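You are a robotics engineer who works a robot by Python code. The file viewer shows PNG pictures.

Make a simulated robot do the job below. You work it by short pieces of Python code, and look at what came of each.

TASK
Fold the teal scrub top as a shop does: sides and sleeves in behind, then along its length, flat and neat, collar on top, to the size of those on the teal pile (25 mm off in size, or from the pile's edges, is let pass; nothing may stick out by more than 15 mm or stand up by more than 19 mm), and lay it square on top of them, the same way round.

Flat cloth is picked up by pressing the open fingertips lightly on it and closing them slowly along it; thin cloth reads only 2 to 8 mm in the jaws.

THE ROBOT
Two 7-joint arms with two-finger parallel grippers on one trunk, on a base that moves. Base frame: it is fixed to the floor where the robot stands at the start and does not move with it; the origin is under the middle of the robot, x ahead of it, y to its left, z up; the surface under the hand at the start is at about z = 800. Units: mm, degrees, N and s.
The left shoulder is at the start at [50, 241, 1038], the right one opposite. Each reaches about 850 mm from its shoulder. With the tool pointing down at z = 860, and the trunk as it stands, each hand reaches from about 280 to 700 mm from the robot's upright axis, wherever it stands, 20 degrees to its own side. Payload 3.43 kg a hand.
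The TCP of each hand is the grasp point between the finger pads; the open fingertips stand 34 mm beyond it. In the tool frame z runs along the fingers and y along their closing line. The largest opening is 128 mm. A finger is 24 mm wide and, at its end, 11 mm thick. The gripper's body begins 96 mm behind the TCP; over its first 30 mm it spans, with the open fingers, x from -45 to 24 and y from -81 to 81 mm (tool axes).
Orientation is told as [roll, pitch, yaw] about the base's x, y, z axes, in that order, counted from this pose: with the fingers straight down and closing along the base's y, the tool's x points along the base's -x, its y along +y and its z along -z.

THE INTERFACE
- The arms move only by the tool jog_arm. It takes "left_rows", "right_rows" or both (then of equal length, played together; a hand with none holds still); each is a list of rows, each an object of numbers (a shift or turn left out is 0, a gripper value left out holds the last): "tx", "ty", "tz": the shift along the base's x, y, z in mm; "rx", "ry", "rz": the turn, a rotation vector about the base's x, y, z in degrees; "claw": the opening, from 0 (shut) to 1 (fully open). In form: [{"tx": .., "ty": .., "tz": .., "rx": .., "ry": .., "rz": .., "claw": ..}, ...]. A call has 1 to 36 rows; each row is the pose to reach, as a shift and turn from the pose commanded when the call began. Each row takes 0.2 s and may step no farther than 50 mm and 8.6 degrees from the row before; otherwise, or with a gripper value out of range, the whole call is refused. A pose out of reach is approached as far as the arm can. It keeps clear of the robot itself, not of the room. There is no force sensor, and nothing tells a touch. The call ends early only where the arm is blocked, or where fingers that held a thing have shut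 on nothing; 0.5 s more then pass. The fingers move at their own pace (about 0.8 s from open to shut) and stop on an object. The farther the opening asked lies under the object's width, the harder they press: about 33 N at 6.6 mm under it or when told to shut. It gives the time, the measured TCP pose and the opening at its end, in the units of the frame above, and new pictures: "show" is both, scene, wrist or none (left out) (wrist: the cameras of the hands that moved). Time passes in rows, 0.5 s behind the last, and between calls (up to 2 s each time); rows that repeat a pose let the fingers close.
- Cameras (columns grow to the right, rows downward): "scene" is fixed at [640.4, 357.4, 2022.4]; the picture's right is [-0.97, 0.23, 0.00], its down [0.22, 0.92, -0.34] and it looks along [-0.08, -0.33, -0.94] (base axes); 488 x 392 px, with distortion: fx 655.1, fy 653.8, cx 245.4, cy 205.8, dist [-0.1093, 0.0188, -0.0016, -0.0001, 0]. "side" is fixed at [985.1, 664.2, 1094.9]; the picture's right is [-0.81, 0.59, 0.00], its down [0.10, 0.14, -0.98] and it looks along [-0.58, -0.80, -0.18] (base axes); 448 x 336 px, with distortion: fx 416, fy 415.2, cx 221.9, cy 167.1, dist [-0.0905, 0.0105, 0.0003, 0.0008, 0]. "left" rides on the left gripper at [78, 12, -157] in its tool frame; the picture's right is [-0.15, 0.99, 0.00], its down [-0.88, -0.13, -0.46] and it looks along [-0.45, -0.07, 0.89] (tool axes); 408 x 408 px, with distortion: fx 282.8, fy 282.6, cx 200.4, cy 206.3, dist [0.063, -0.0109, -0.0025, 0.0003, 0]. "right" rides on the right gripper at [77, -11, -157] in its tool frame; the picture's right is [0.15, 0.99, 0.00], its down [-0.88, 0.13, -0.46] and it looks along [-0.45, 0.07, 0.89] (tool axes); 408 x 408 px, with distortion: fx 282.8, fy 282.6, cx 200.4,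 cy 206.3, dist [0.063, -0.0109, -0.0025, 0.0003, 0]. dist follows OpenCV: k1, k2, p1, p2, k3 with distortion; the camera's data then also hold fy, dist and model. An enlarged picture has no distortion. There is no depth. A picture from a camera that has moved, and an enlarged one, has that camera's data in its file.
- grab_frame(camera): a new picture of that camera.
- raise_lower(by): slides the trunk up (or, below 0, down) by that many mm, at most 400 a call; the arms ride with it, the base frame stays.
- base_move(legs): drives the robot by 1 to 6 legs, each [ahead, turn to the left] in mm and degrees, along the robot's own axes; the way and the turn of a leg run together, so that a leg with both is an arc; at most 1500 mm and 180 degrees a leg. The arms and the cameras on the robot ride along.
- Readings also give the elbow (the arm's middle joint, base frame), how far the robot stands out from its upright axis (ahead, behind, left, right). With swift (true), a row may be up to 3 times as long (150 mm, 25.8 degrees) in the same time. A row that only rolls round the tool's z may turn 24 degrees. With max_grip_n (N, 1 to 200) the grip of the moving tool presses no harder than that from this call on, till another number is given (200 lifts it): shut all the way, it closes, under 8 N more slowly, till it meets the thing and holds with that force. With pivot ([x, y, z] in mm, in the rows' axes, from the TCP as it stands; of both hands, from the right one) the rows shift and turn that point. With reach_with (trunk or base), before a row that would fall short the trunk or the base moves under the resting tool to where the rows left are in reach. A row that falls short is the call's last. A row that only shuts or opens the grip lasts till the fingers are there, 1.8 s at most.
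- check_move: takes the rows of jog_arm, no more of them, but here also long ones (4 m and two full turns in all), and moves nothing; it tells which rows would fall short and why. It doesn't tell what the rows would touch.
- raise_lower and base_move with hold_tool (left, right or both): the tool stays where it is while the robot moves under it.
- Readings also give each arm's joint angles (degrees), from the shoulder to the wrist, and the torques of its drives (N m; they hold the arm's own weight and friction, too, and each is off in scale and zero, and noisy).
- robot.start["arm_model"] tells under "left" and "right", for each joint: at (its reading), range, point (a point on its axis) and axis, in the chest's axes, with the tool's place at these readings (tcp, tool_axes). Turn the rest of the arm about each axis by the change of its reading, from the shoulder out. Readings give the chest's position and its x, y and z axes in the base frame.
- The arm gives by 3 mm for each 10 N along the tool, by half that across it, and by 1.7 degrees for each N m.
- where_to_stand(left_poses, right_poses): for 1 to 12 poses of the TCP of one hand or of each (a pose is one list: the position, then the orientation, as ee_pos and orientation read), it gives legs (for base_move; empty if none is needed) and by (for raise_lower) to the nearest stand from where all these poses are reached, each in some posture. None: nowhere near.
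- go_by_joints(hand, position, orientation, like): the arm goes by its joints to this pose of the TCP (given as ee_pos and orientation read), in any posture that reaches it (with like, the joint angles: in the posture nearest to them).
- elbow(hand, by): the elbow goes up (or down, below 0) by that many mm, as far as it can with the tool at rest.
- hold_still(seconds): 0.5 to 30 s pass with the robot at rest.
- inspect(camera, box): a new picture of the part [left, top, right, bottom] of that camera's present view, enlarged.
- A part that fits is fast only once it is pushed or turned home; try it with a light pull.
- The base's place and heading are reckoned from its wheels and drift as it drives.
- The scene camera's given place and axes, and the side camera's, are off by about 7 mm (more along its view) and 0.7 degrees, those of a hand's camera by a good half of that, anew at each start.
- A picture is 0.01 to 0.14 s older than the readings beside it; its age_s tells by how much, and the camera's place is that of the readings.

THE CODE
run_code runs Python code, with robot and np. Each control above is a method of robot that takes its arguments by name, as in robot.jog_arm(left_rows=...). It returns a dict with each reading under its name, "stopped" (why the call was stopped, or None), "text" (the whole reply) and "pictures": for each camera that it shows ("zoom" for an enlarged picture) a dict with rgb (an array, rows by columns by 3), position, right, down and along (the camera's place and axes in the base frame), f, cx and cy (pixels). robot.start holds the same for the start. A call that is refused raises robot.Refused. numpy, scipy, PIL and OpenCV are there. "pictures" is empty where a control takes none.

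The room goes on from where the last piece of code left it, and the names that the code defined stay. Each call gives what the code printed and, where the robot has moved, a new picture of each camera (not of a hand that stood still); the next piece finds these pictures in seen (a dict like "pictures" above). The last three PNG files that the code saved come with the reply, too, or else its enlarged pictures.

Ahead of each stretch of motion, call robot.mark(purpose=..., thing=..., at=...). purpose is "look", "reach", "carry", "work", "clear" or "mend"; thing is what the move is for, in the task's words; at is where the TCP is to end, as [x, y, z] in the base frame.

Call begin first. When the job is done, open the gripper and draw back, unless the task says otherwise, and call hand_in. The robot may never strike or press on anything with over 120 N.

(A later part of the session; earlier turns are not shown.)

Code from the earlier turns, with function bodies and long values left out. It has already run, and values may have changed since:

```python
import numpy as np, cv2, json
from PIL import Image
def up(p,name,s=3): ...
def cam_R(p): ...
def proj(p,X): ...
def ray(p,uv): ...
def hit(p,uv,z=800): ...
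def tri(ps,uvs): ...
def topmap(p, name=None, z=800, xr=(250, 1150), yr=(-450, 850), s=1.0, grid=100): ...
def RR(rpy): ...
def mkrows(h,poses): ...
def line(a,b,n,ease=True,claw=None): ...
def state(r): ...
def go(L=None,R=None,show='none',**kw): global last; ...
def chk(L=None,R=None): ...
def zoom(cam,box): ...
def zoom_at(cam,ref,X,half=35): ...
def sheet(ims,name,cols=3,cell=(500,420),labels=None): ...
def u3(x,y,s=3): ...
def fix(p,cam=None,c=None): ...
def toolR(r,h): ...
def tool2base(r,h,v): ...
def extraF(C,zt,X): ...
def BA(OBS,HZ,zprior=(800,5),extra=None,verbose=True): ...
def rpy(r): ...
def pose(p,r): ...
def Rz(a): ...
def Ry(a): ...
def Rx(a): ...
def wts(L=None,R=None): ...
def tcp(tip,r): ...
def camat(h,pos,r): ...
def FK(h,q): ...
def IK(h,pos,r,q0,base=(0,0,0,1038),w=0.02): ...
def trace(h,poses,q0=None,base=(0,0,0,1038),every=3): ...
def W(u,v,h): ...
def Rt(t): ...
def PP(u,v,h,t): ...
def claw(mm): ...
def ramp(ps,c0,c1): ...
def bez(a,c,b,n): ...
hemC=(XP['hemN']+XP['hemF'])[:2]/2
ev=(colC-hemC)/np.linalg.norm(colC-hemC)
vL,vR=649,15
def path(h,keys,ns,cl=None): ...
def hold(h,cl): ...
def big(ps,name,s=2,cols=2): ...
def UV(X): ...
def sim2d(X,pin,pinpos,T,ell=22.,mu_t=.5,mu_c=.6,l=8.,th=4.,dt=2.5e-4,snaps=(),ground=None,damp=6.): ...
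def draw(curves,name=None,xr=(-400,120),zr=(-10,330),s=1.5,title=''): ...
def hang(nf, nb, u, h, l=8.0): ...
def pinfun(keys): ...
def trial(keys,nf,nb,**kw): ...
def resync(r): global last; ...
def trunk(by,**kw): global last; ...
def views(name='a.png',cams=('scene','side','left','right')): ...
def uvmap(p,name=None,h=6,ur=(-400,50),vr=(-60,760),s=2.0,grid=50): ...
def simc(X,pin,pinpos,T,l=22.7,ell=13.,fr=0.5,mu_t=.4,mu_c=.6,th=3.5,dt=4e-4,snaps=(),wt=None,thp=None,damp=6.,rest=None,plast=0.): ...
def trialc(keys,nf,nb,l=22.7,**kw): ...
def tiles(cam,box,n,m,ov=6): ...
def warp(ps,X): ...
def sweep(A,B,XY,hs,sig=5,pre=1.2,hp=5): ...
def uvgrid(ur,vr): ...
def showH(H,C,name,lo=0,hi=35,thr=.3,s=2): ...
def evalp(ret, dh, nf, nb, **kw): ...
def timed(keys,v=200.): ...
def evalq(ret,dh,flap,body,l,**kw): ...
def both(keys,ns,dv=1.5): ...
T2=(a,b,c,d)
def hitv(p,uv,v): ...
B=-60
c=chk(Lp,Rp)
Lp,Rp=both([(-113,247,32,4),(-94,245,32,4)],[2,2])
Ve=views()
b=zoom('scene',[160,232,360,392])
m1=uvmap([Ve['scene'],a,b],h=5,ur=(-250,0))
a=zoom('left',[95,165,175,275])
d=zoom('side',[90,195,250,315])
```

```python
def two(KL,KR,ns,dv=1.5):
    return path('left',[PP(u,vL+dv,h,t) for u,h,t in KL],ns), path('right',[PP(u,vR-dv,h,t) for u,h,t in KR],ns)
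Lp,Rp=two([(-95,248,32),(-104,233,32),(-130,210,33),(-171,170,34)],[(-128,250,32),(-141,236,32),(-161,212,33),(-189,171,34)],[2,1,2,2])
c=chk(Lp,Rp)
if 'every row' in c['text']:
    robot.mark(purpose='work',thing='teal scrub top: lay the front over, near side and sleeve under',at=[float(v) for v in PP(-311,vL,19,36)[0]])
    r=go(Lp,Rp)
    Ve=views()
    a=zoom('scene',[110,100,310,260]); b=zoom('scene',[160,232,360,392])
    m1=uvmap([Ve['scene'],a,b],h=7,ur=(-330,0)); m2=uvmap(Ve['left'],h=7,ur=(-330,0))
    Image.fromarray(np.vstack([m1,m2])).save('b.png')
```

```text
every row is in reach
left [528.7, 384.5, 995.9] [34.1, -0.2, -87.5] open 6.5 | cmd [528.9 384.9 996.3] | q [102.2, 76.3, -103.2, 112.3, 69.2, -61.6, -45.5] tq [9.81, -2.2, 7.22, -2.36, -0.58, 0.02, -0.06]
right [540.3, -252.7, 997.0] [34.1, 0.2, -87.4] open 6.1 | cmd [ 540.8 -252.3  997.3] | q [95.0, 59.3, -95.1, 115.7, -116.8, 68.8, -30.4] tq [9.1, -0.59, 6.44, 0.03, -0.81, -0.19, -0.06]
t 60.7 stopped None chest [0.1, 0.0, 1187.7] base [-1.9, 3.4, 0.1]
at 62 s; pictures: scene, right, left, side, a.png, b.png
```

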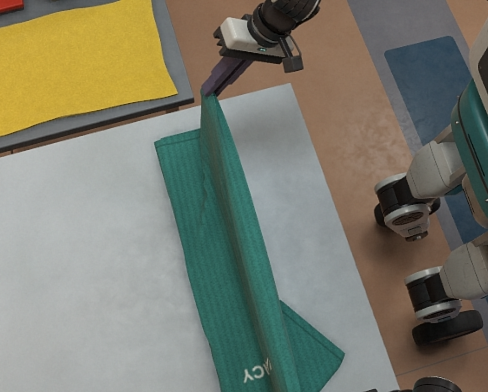

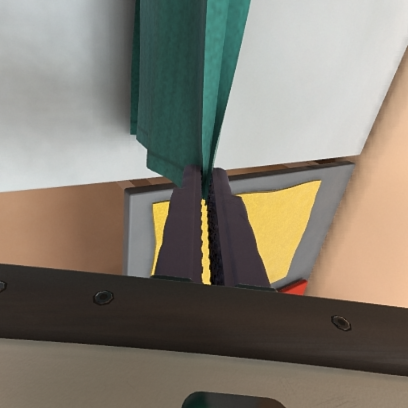

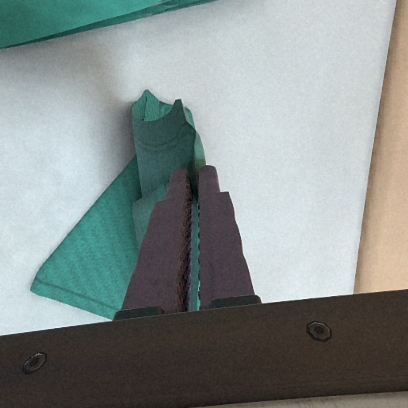

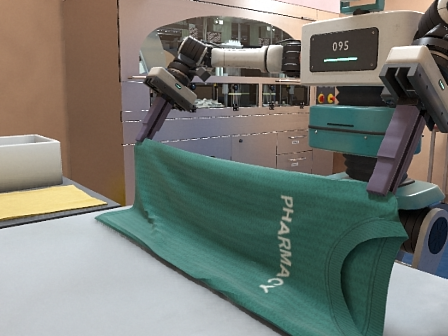

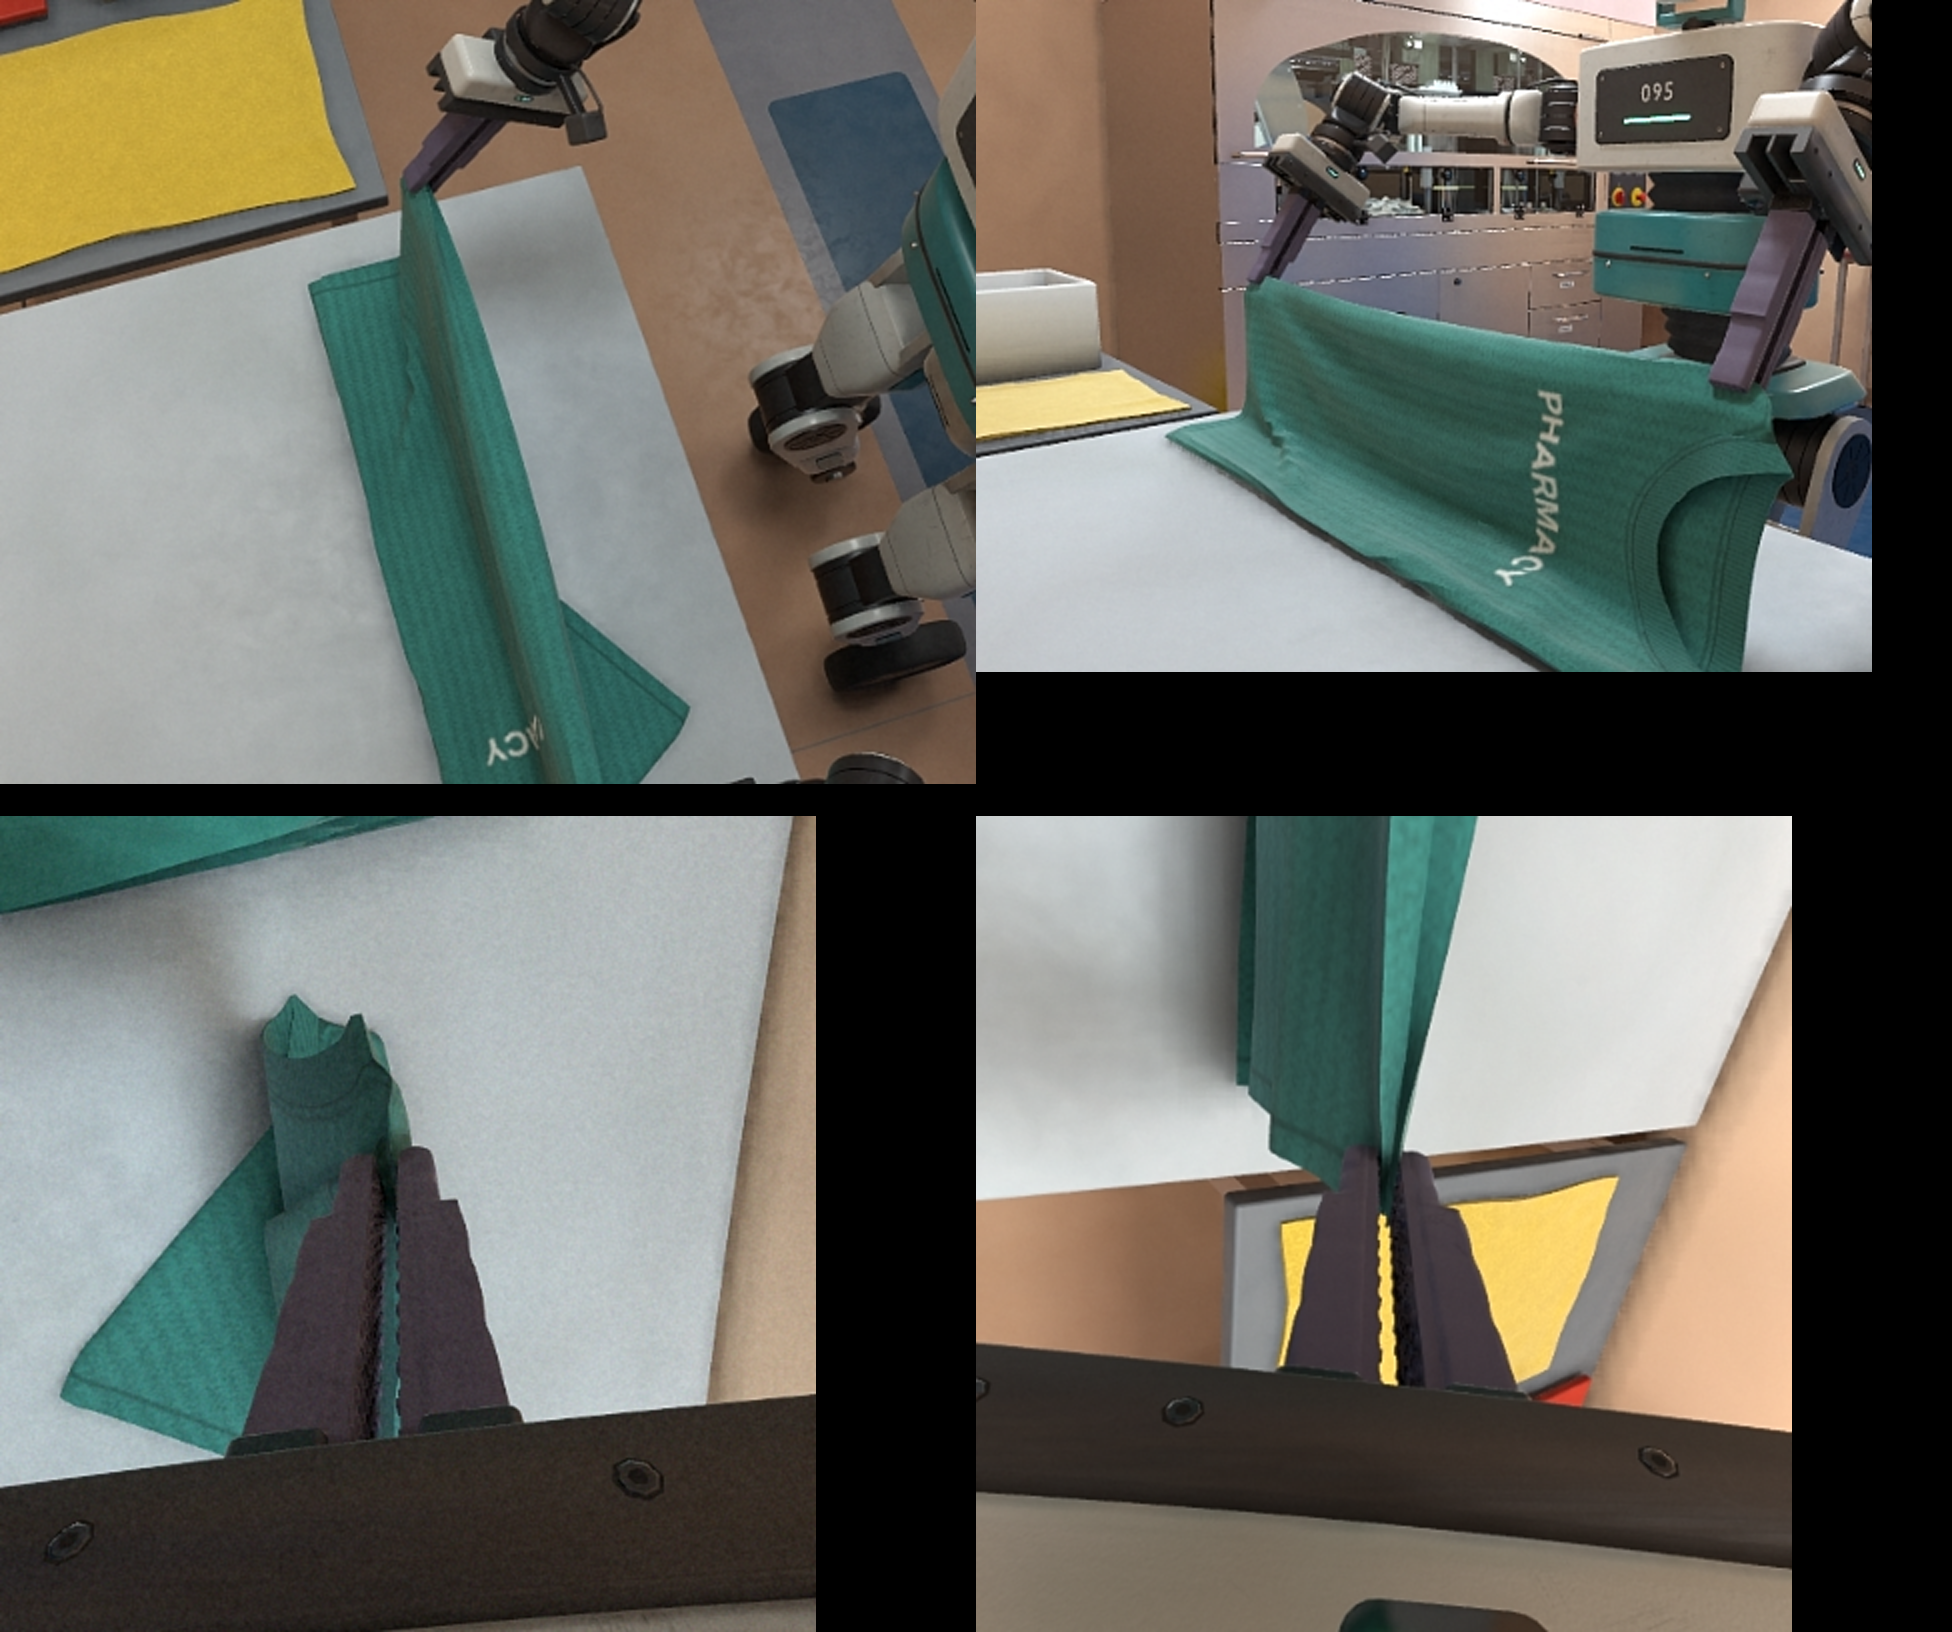

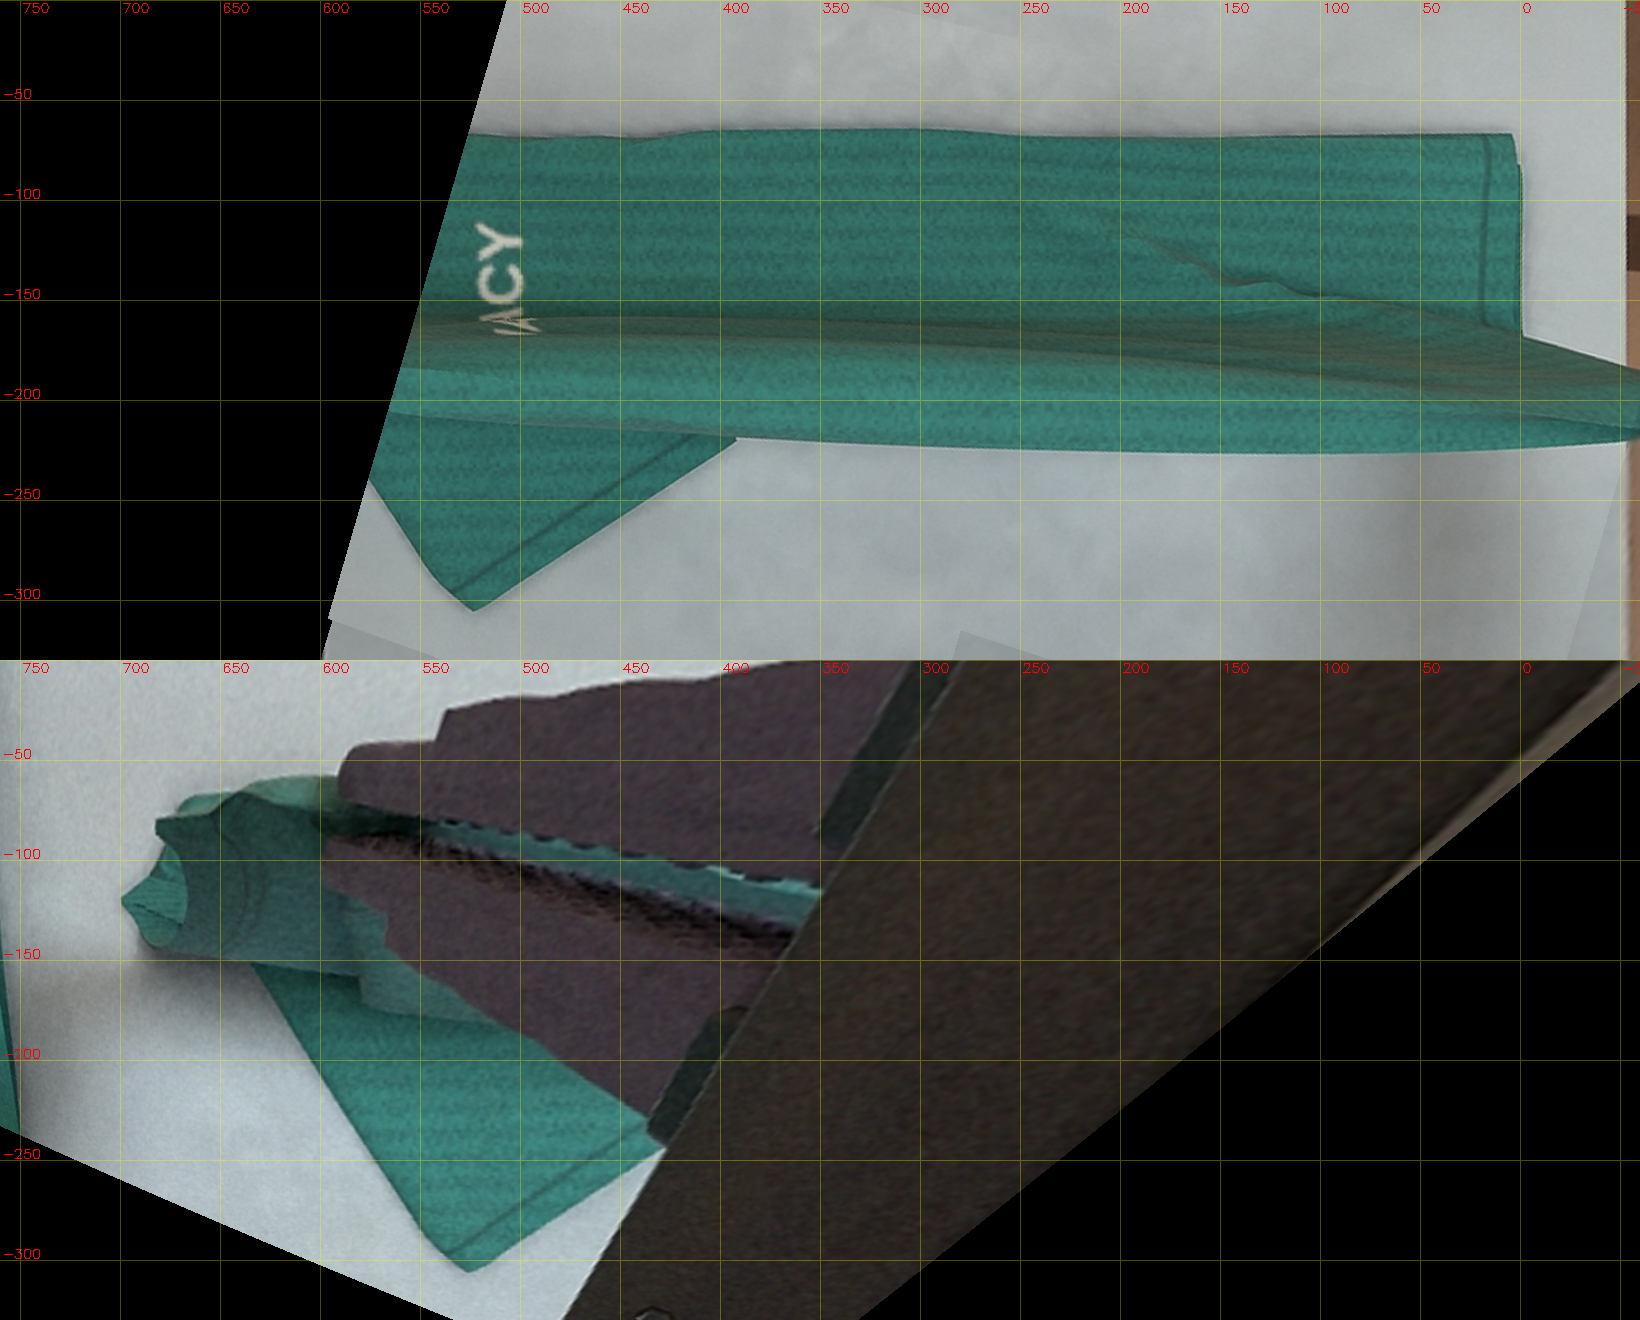

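```python
KL=[(-222,104,35),(-236,90,35),(-300,30,35),(-314,19,35)]; KR=[(-226,104,34),(-238,90,34),(-298,30,33),(-312,19,33)]
Lp,Rp=two(KL,KR,[3,1,4,2],dv=2.5)
L2,R2=two(KL+[(-330,19,35),(-355,50,35)],KR+[(-328,19,33),(-352,50,31)],[3,1,4,2,1,2]); chk(L2,R2); trace('left',L2,base=(0,0,0,1188),every=10)
c=chk(Lp,Rp)
if 'every row' in c['text']:
    r=go(Lp,Rp); print(r['left_elbow'],r['right_elbow'])
    Ve=views()
    TA=tiles('scene',(140,100,380,392),3,4); TB=tiles('side',(85,185,448,336),5,3)
    m1=uvmap([Ve['scene']]+TA,h=9,ur=(-390,-20)); m2=uvmap(Ve['left'],h=9,ur=(-390,-20))
    Image.fromarray(np.vstack([m1,m2])).save('b.png')
    c_=zoom('side',[85,180,245,300]); d=zoom('side',[180,200,340,320]); e=zoom('side',[288,216,448,336]); f=zoom('right',[130,0,380,200]); big([c_,d,e,f],'a.png')
```

```text
every row is in reach
l 0 [512. 384. 974.] err 0.0 q [100, 79, -105, 116, 65, -59, -42] elb [ 128.  542. 1197.]
l 10 [370. 377. 845.] err 0.0 q [83, 95, -121, 135, 24, -46, -18] elb [  39.  552. 1179.]
l 12 [345. 376. 876.] err 0.0 q [83, 103, -117, 142, 30, -48, -26] elb [  -4.  547. 1185.]
every row is in reach
left [385.0, 378.9, 844.9] [34.9, -0.1, -87.3] open 6.5 | cmd [385.6 379.2 845. ] | q [80.4, 92.6, -116.3, 132.7, 27.3, -45.7, -19.3] tq [4.35, 1.89, 5.05, 0.17, -0.46, -0.23, -0.06]
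right [418.6, -258.7, 845.8] [33.0, 0.3, -87.3] open 6.1 | cmd [ 418.4 -259.   845.7] | q [74.5, 68.8, -106.8, 132.9, -150.9, 61.8, -9.4] tq [6.52, 2.4, 4.7, 2.47, -0.67, 0.11, -0.02]
t 64.3 stopped None chest [-0.0, -0.0, 1186.5] base [-1.9, 3.4, 0.1]
[52.0, 552.0, 1177.0] [174.0, -523.0, 1146.0]
at 65 s; pictures: scene, right, left, side, b.png, a.png
```

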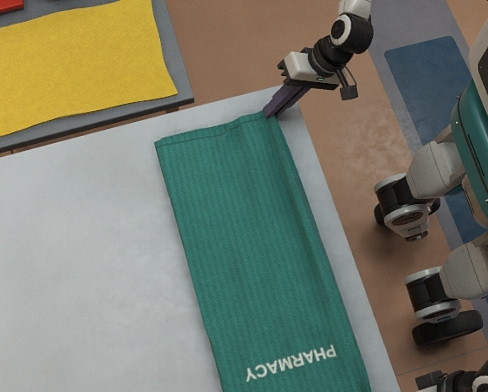

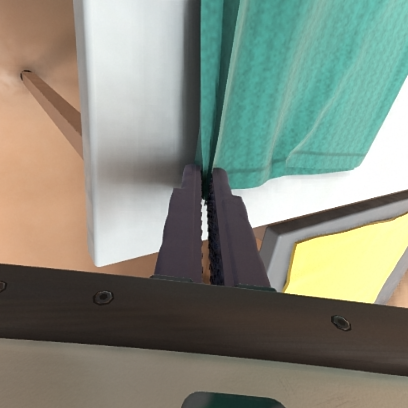

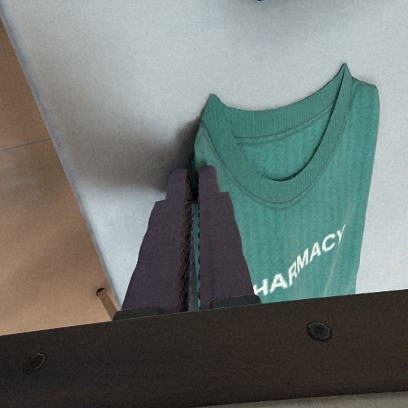

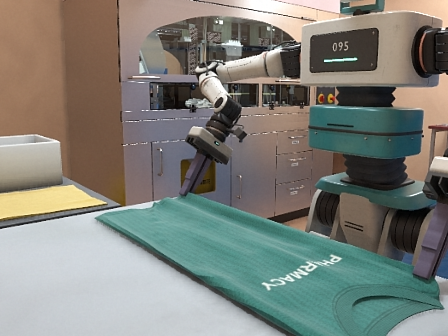

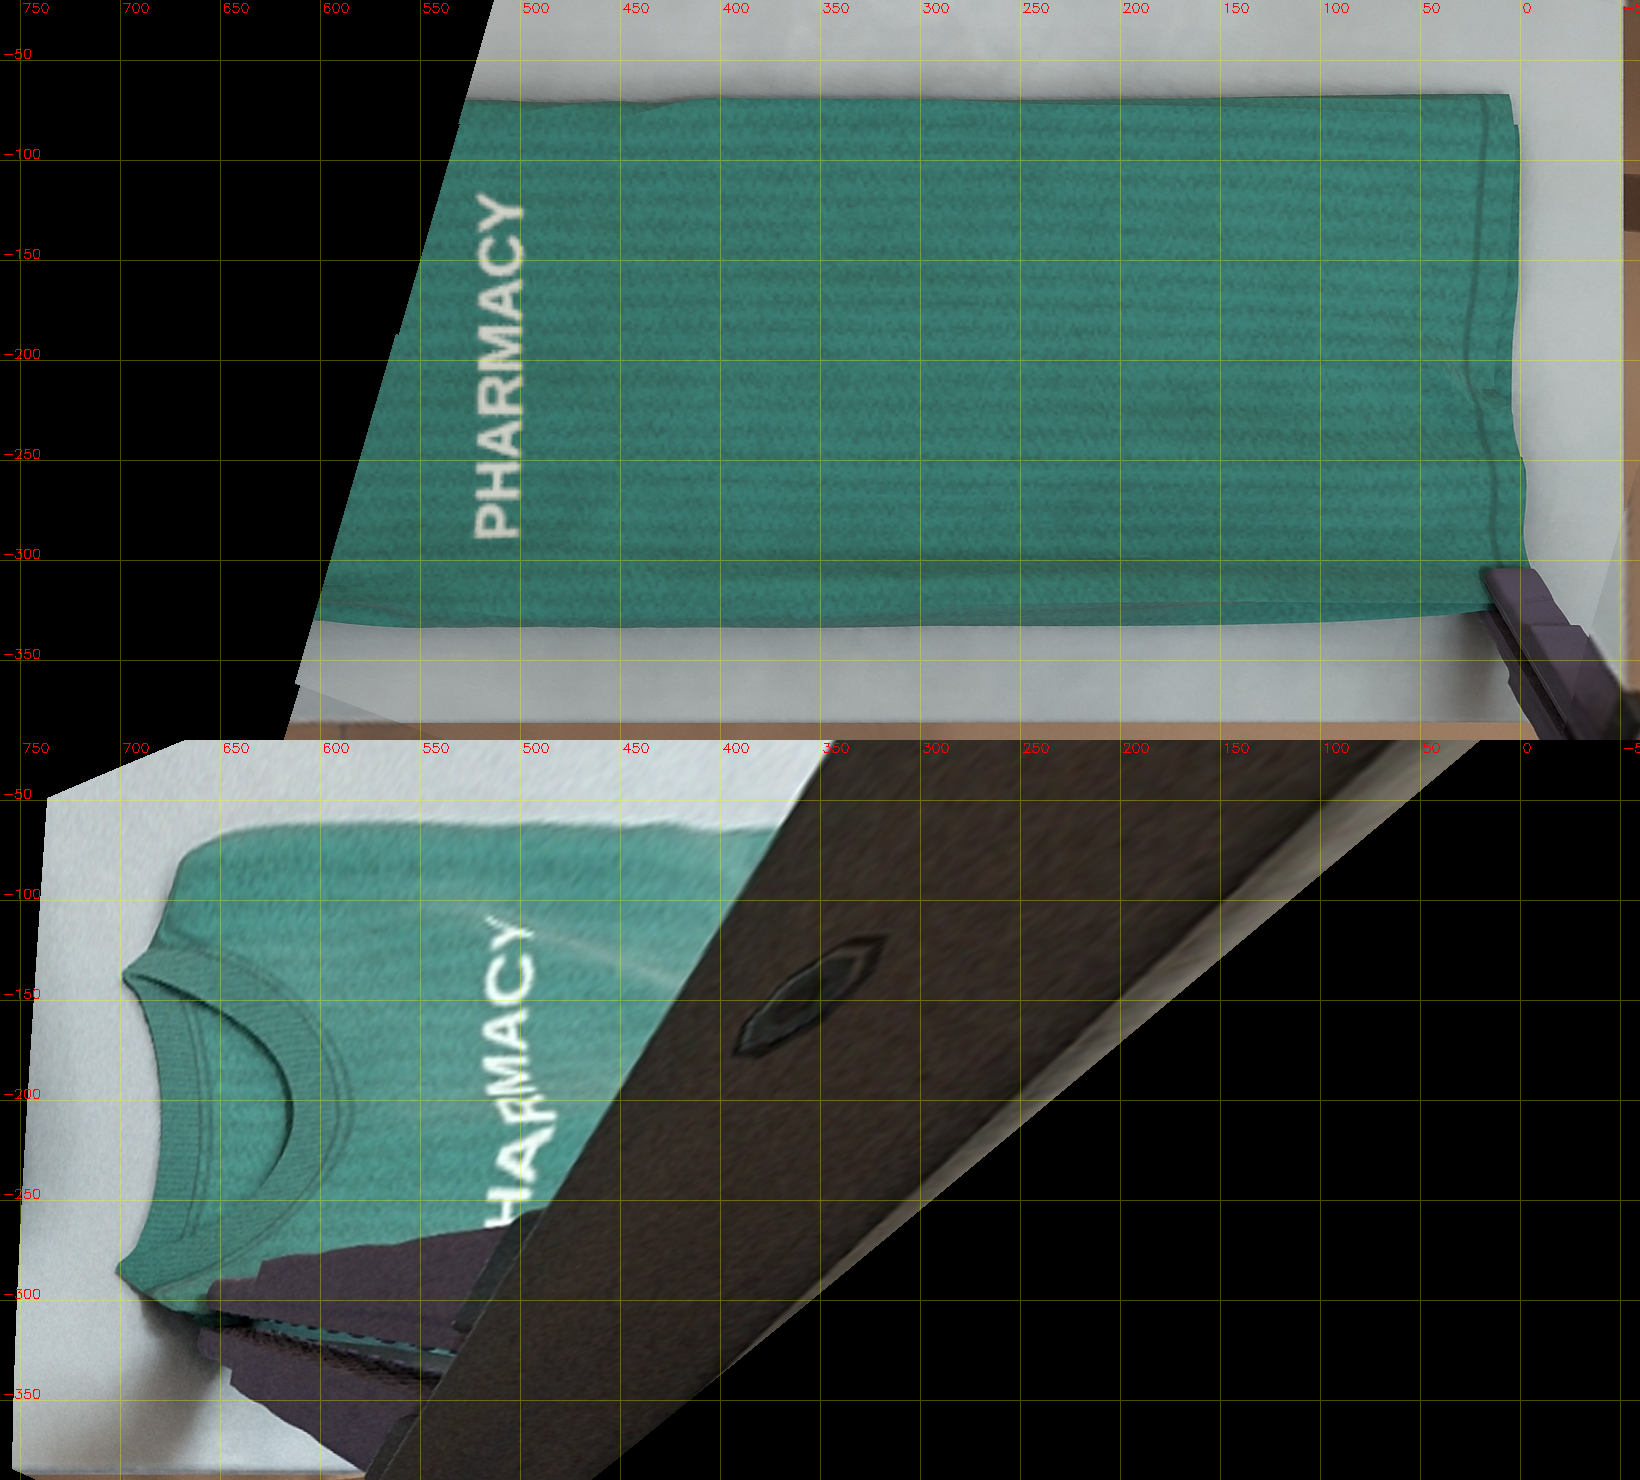

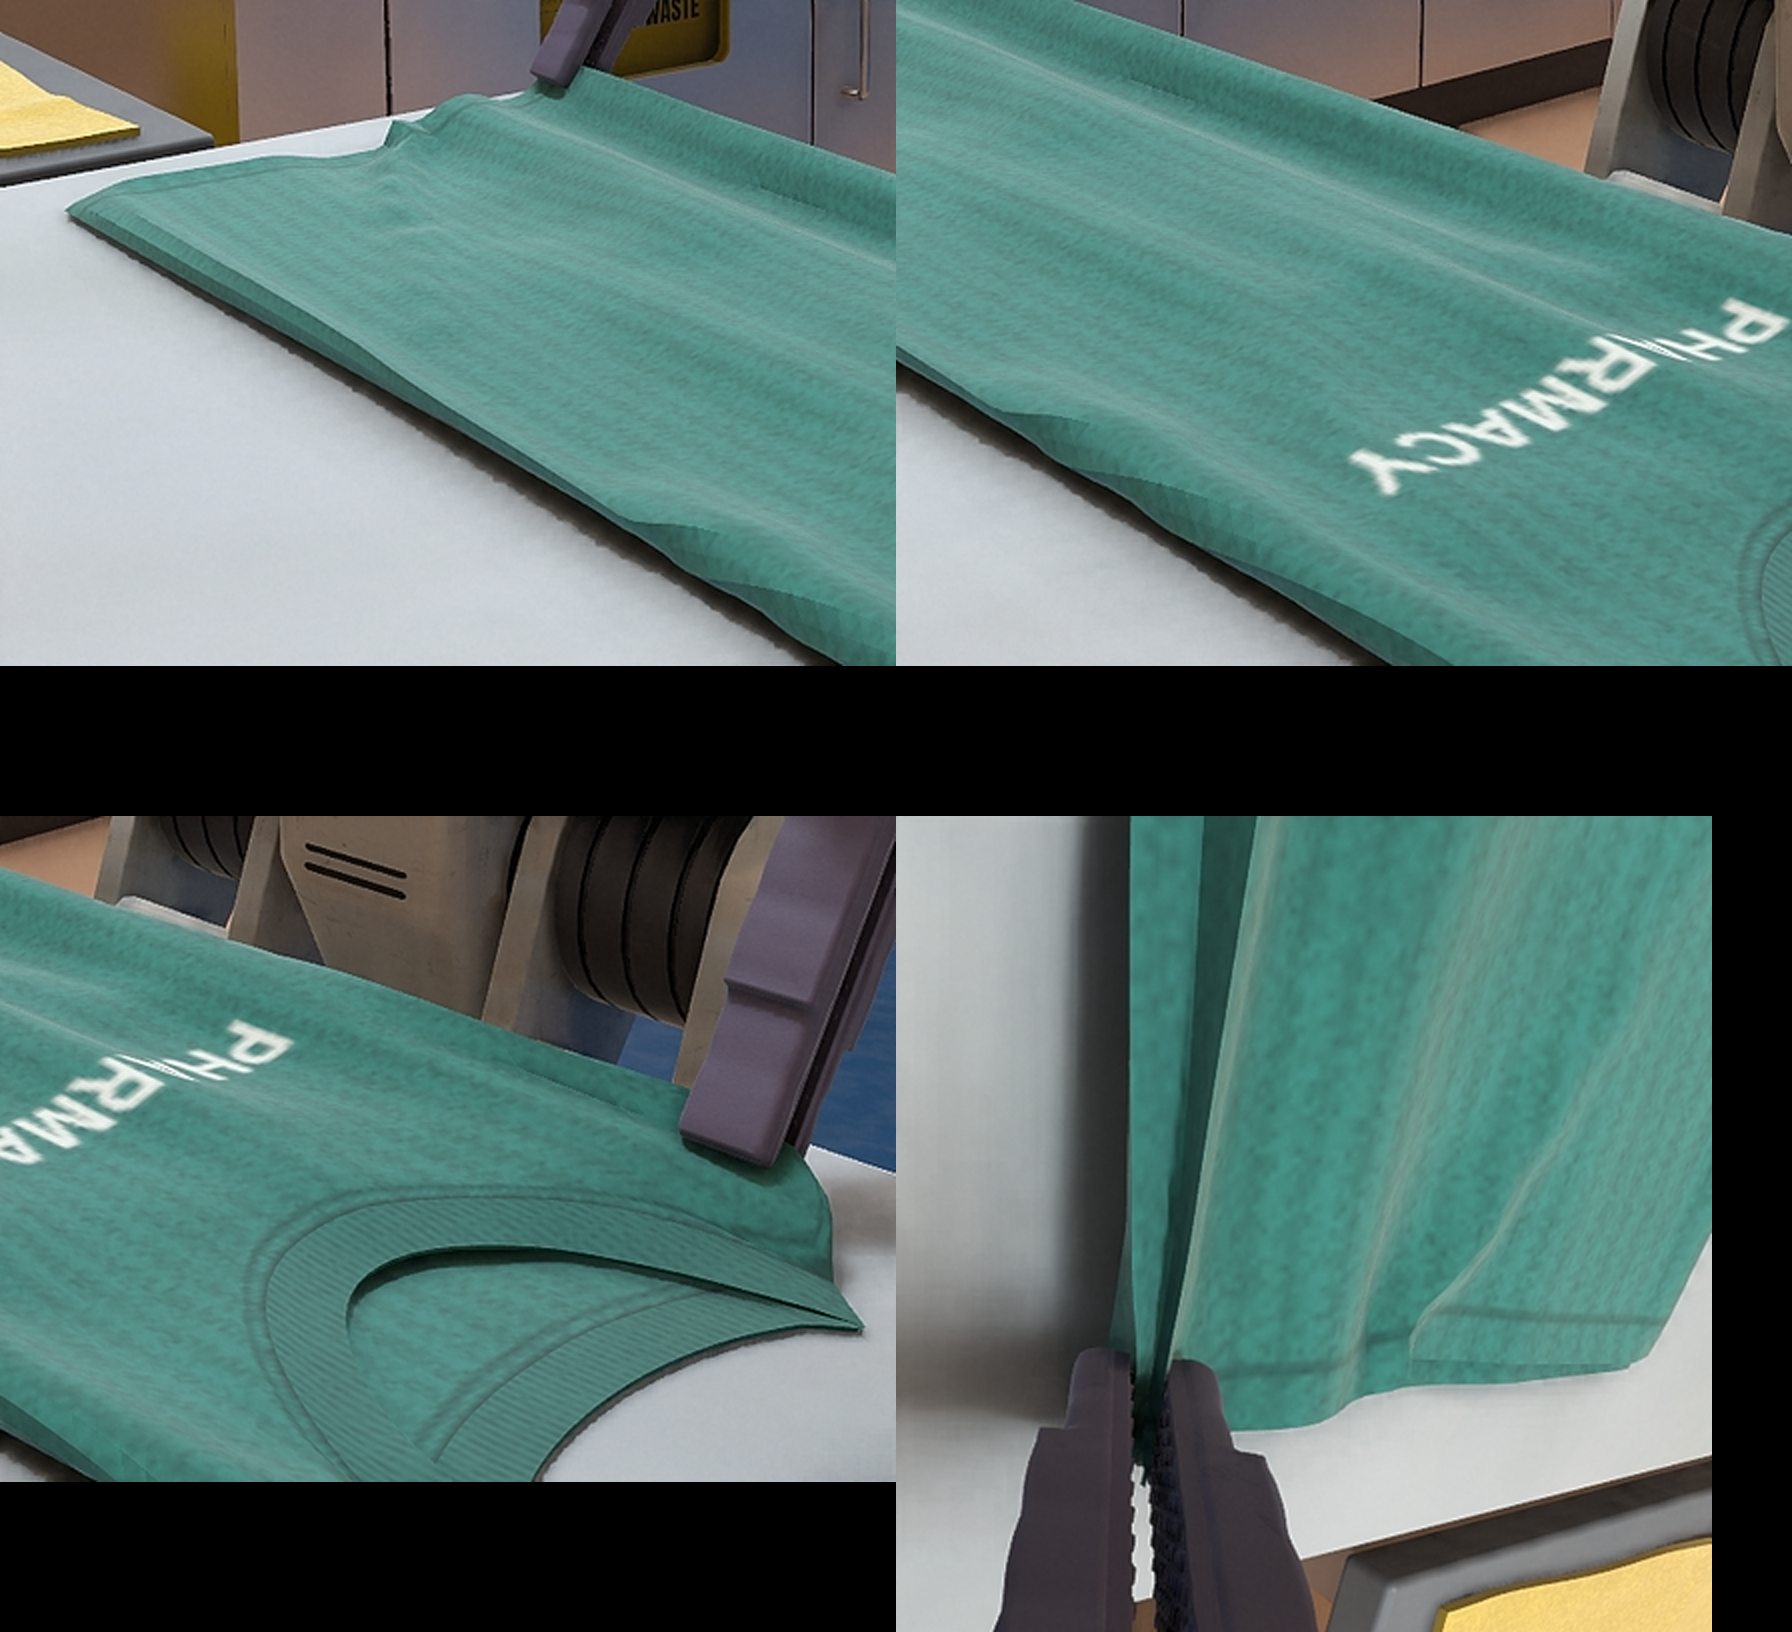

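```python
def sgm(cs,P1=0.02,P2=0.5):
    D=(1-cs).astype(np.float32); out=np.zeros_like(D); n=D.shape[0]
    for ax in(1,2):
        for rev in(False,True):
            Dm=np.moveaxis(D,ax,0); Om=np.moveaxis(out,ax,0); idx=range(Dm.shape[0]); idx=idx[::-1] if rev else idx; L=None
            for i in idx:
                if L is None: L=Dm[i].copy()
                else:
                    mn=L.min(0); c=np.minimum(L,mn+P2)
                    for k in(1,2):
                        c[k:]=np.minimum(c[k:],L[:-k]+P1*k*k); c[:-k]=np.minimum(c[:-k],L[k:]+P1*k*k)
                    L=Dm[i]+c-mn
                Om[i]+=L
    return out
def hmap(A,B,XY,hs,name=None,lo=0,hi=35,sig=2.5,P1=.25,P2=12,s=2,**kw):
    H,C,cs=sweep(A,B,XY,hs,sig=sig,**kw); k=sgm(np.maximum(cs,0),P1,P2).argmin(0); H=np.array(hs)[k]; C=np.take_along_axis(cs,k[None],0)[0]
    showH(H,np.where(C<=-1,-1,1),name,lo,hi,s=s); return H,C
XY=uvgrid((-350,-50),(-20,600)); H,C=hmap(TA,TB,XY,np.arange(0,36,.5),'a.png')
print('u:',list(range(-70,-340,-12)))
for v in(15,60,150,250,350,420,480,530): print(v,[int(round(H[i,600-v])) for i in range(20,290,12)])
```

```text
u: [-70, -82, -94, -106, -118, -130, -142, -154, -166, -178, -190, -202, -214, -226, -238, -250, -262, -274, -286, -298, -310, -322, -334]
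15 [0, 24, 23, 10, 10, 10, 22, 22, 23, 24, 24, 24, 24, 23, 16, 25, 22, 18, 16, 18, 32, 13, 13]
60 [2, 1, 0, 9, 10, 9, 10, 10, 8, 8, 12, 8, 6, 7, 12, 18, 19, 13, 13, 7, 34, 8, 25]
150 [1, 4, 4, 9, 9, 10, 10, 12, 10, 8, 7, 7, 9, 13, 18, 22, 14, 10, 12, 5, 32, 31, 22]
250 [2, 3, 30, 10, 9, 9, 10, 10, 13, 15, 14, 15, 16, 19, 20, 21, 14, 6, 11, 4, 31, 30, 22]
350 [6, 11, 28, 9, 9, 9, 10, 12, 18, 18, 18, 17, 20, 20, 20, 20, 12, 6, 12, 5, 32, 28, 17]
420 [4, 16, 26, 11, 9, 9, 11, 16, 18, 19, 19, 20, 24, 24, 18, 24, 18, 12, 16, 10, 30, 28, 24]
480 [2, 17, 8, 12, 11, 14, 16, 14, 14, 14, 14, 17, 22, 24, 17, 23, 15, 16, 19, 27, 18, 30, 23]
530 [7, 17, 32, 14, 16, 16, 15, 14, 13, 13, 14, 14, 18, 20, 19, 16, 14, 15, 19, 26, 20, 32, 24]
at 65 s; pictures: a.png
```

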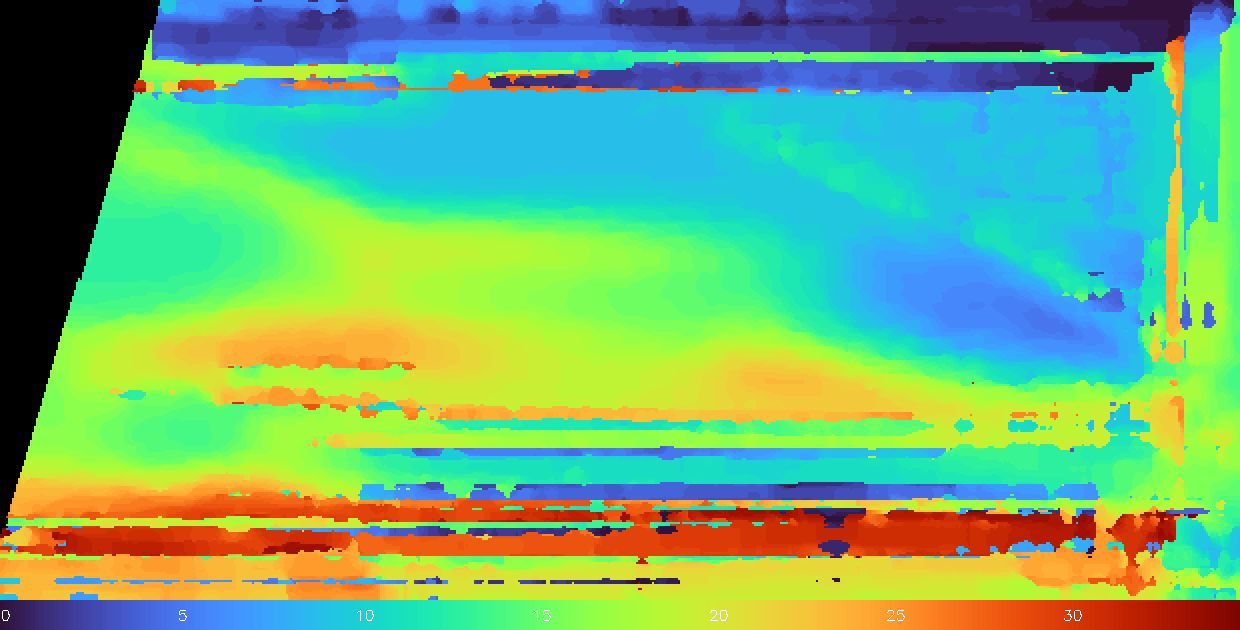

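```python
Lp,Rp=two([(-329,19,35)],[(-328,19,33)],[3],dv=2.5)
c=chk(Lp,Rp)
def survey(tag=None):
    global Ve,TA,TB,H,C
    Ve=views('v.png')
    TA=tiles('scene',(140,100,390,392),3,4); TB=tiles('side',(85,185,448,336),5,3)
    m1=uvmap([Ve['scene']]+TA,h=9,ur=(-390,-20))
    XY=uvgrid((-370,-50),(-20,600)); H,C=hmap(TA,TB,XY,np.arange(0,36,.5),'a.png')
    print('u:',list(range(-70,-360,-12)))
    for v in(15,60,150,250,350,420,480,530): print(v,[int(round(H[i,600-v])) for i in range(20,310,12)])
    Image.fromarray(m1).save('b.png')
    c_=zoom('side',[85,180,245,300]); d=zoom('side',[180,200,340,320]); big([c_,d],'c.png')
if 'every row' in c['text']:
    r=go(Lp,Rp); print(r['left_elbow'],r['right_elbow']); survey()
```

```text
every row is in reach
left [370.1, 378.2, 845.4] [34.9, -0.1, -87.2] open 6.5 | cmd [370.6 378.5 845. ] | q [79.3, 95.0, -116.7, 135.0, 25.2, -45.7, -18.7] tq [3.48, 2.29, 4.87, 0.37, -0.52, -0.15, -0.06]
right [401.7, -259.6, 845.2] [32.9, 0.3, -87.3] open 6.1 | cmd [ 402.4 -259.7  845.7] | q [73.1, 70.6, -107.3, 135.8, -153.2, 62.7, -8.2] tq [6.02, 3.55, 4.76, 2.37, -0.63, -0.01, -0.11]
t 65.6 stopped None chest [-0.0, -0.0, 1186.5] base [-1.9, 3.4, 0.1]
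[39.0, 552.0, 1179.0] [164.0, -527.0, 1146.0]
u: [-70, -82, -94, -106, -118, -130, -142, -154, -166, -178, -190, -202, -214, -226, -238, -250, -262, -274, -286, -298, -310, -322, -334, -346, -358]
15 [0, 10, 10, 10, 10, 10, 10, 10, 10, 8, 6, 6, 6, 8, 9, 10, 14, 15, 16, 16, 18, 2, 33, 14, 18]
60 [0, 8, 8, 8, 9, 9, 9, 10, 8, 7, 6, 6, 5, 5, 6, 8, 10, 12, 14, 14, 16, 1, 33, 24, 20]
150 [0, 0, 0, 8, 9, 9, 10, 10, 8, 6, 6, 5, 5, 6, 8, 12, 14, 17, 10, 13, 14, 32, 30, 22, 20]
250 [1, 0, 2, 9, 10, 9, 9, 10, 10, 10, 9, 8, 9, 10, 14, 16, 17, 17, 10, 12, 4, 28, 28, 21, 19]
350 [2, 2, 4, 9, 9, 9, 9, 10, 14, 16, 14, 12, 12, 16, 18, 18, 18, 15, 8, 11, 4, 28, 26, 20, 19]
420 [2, 3, 5, 18, 9, 9, 10, 13, 17, 18, 16, 16, 17, 20, 22, 16, 20, 14, 13, 14, 8, 28, 28, 22, 20]
480 [2, 2, 4, 19, 11, 12, 16, 16, 14, 13, 13, 13, 14, 18, 22, 16, 22, 14, 14, 17, 23, 33, 29, 22, 22]
530 [4, 2, 6, 22, 14, 15, 15, 14, 14, 13, 13, 13, 13, 16, 18, 18, 16, 14, 14, 17, 23, 28, 32, 26, 24]
at 66 s; pictures: scene, right, left, side, a.png, b.png, c.png
```

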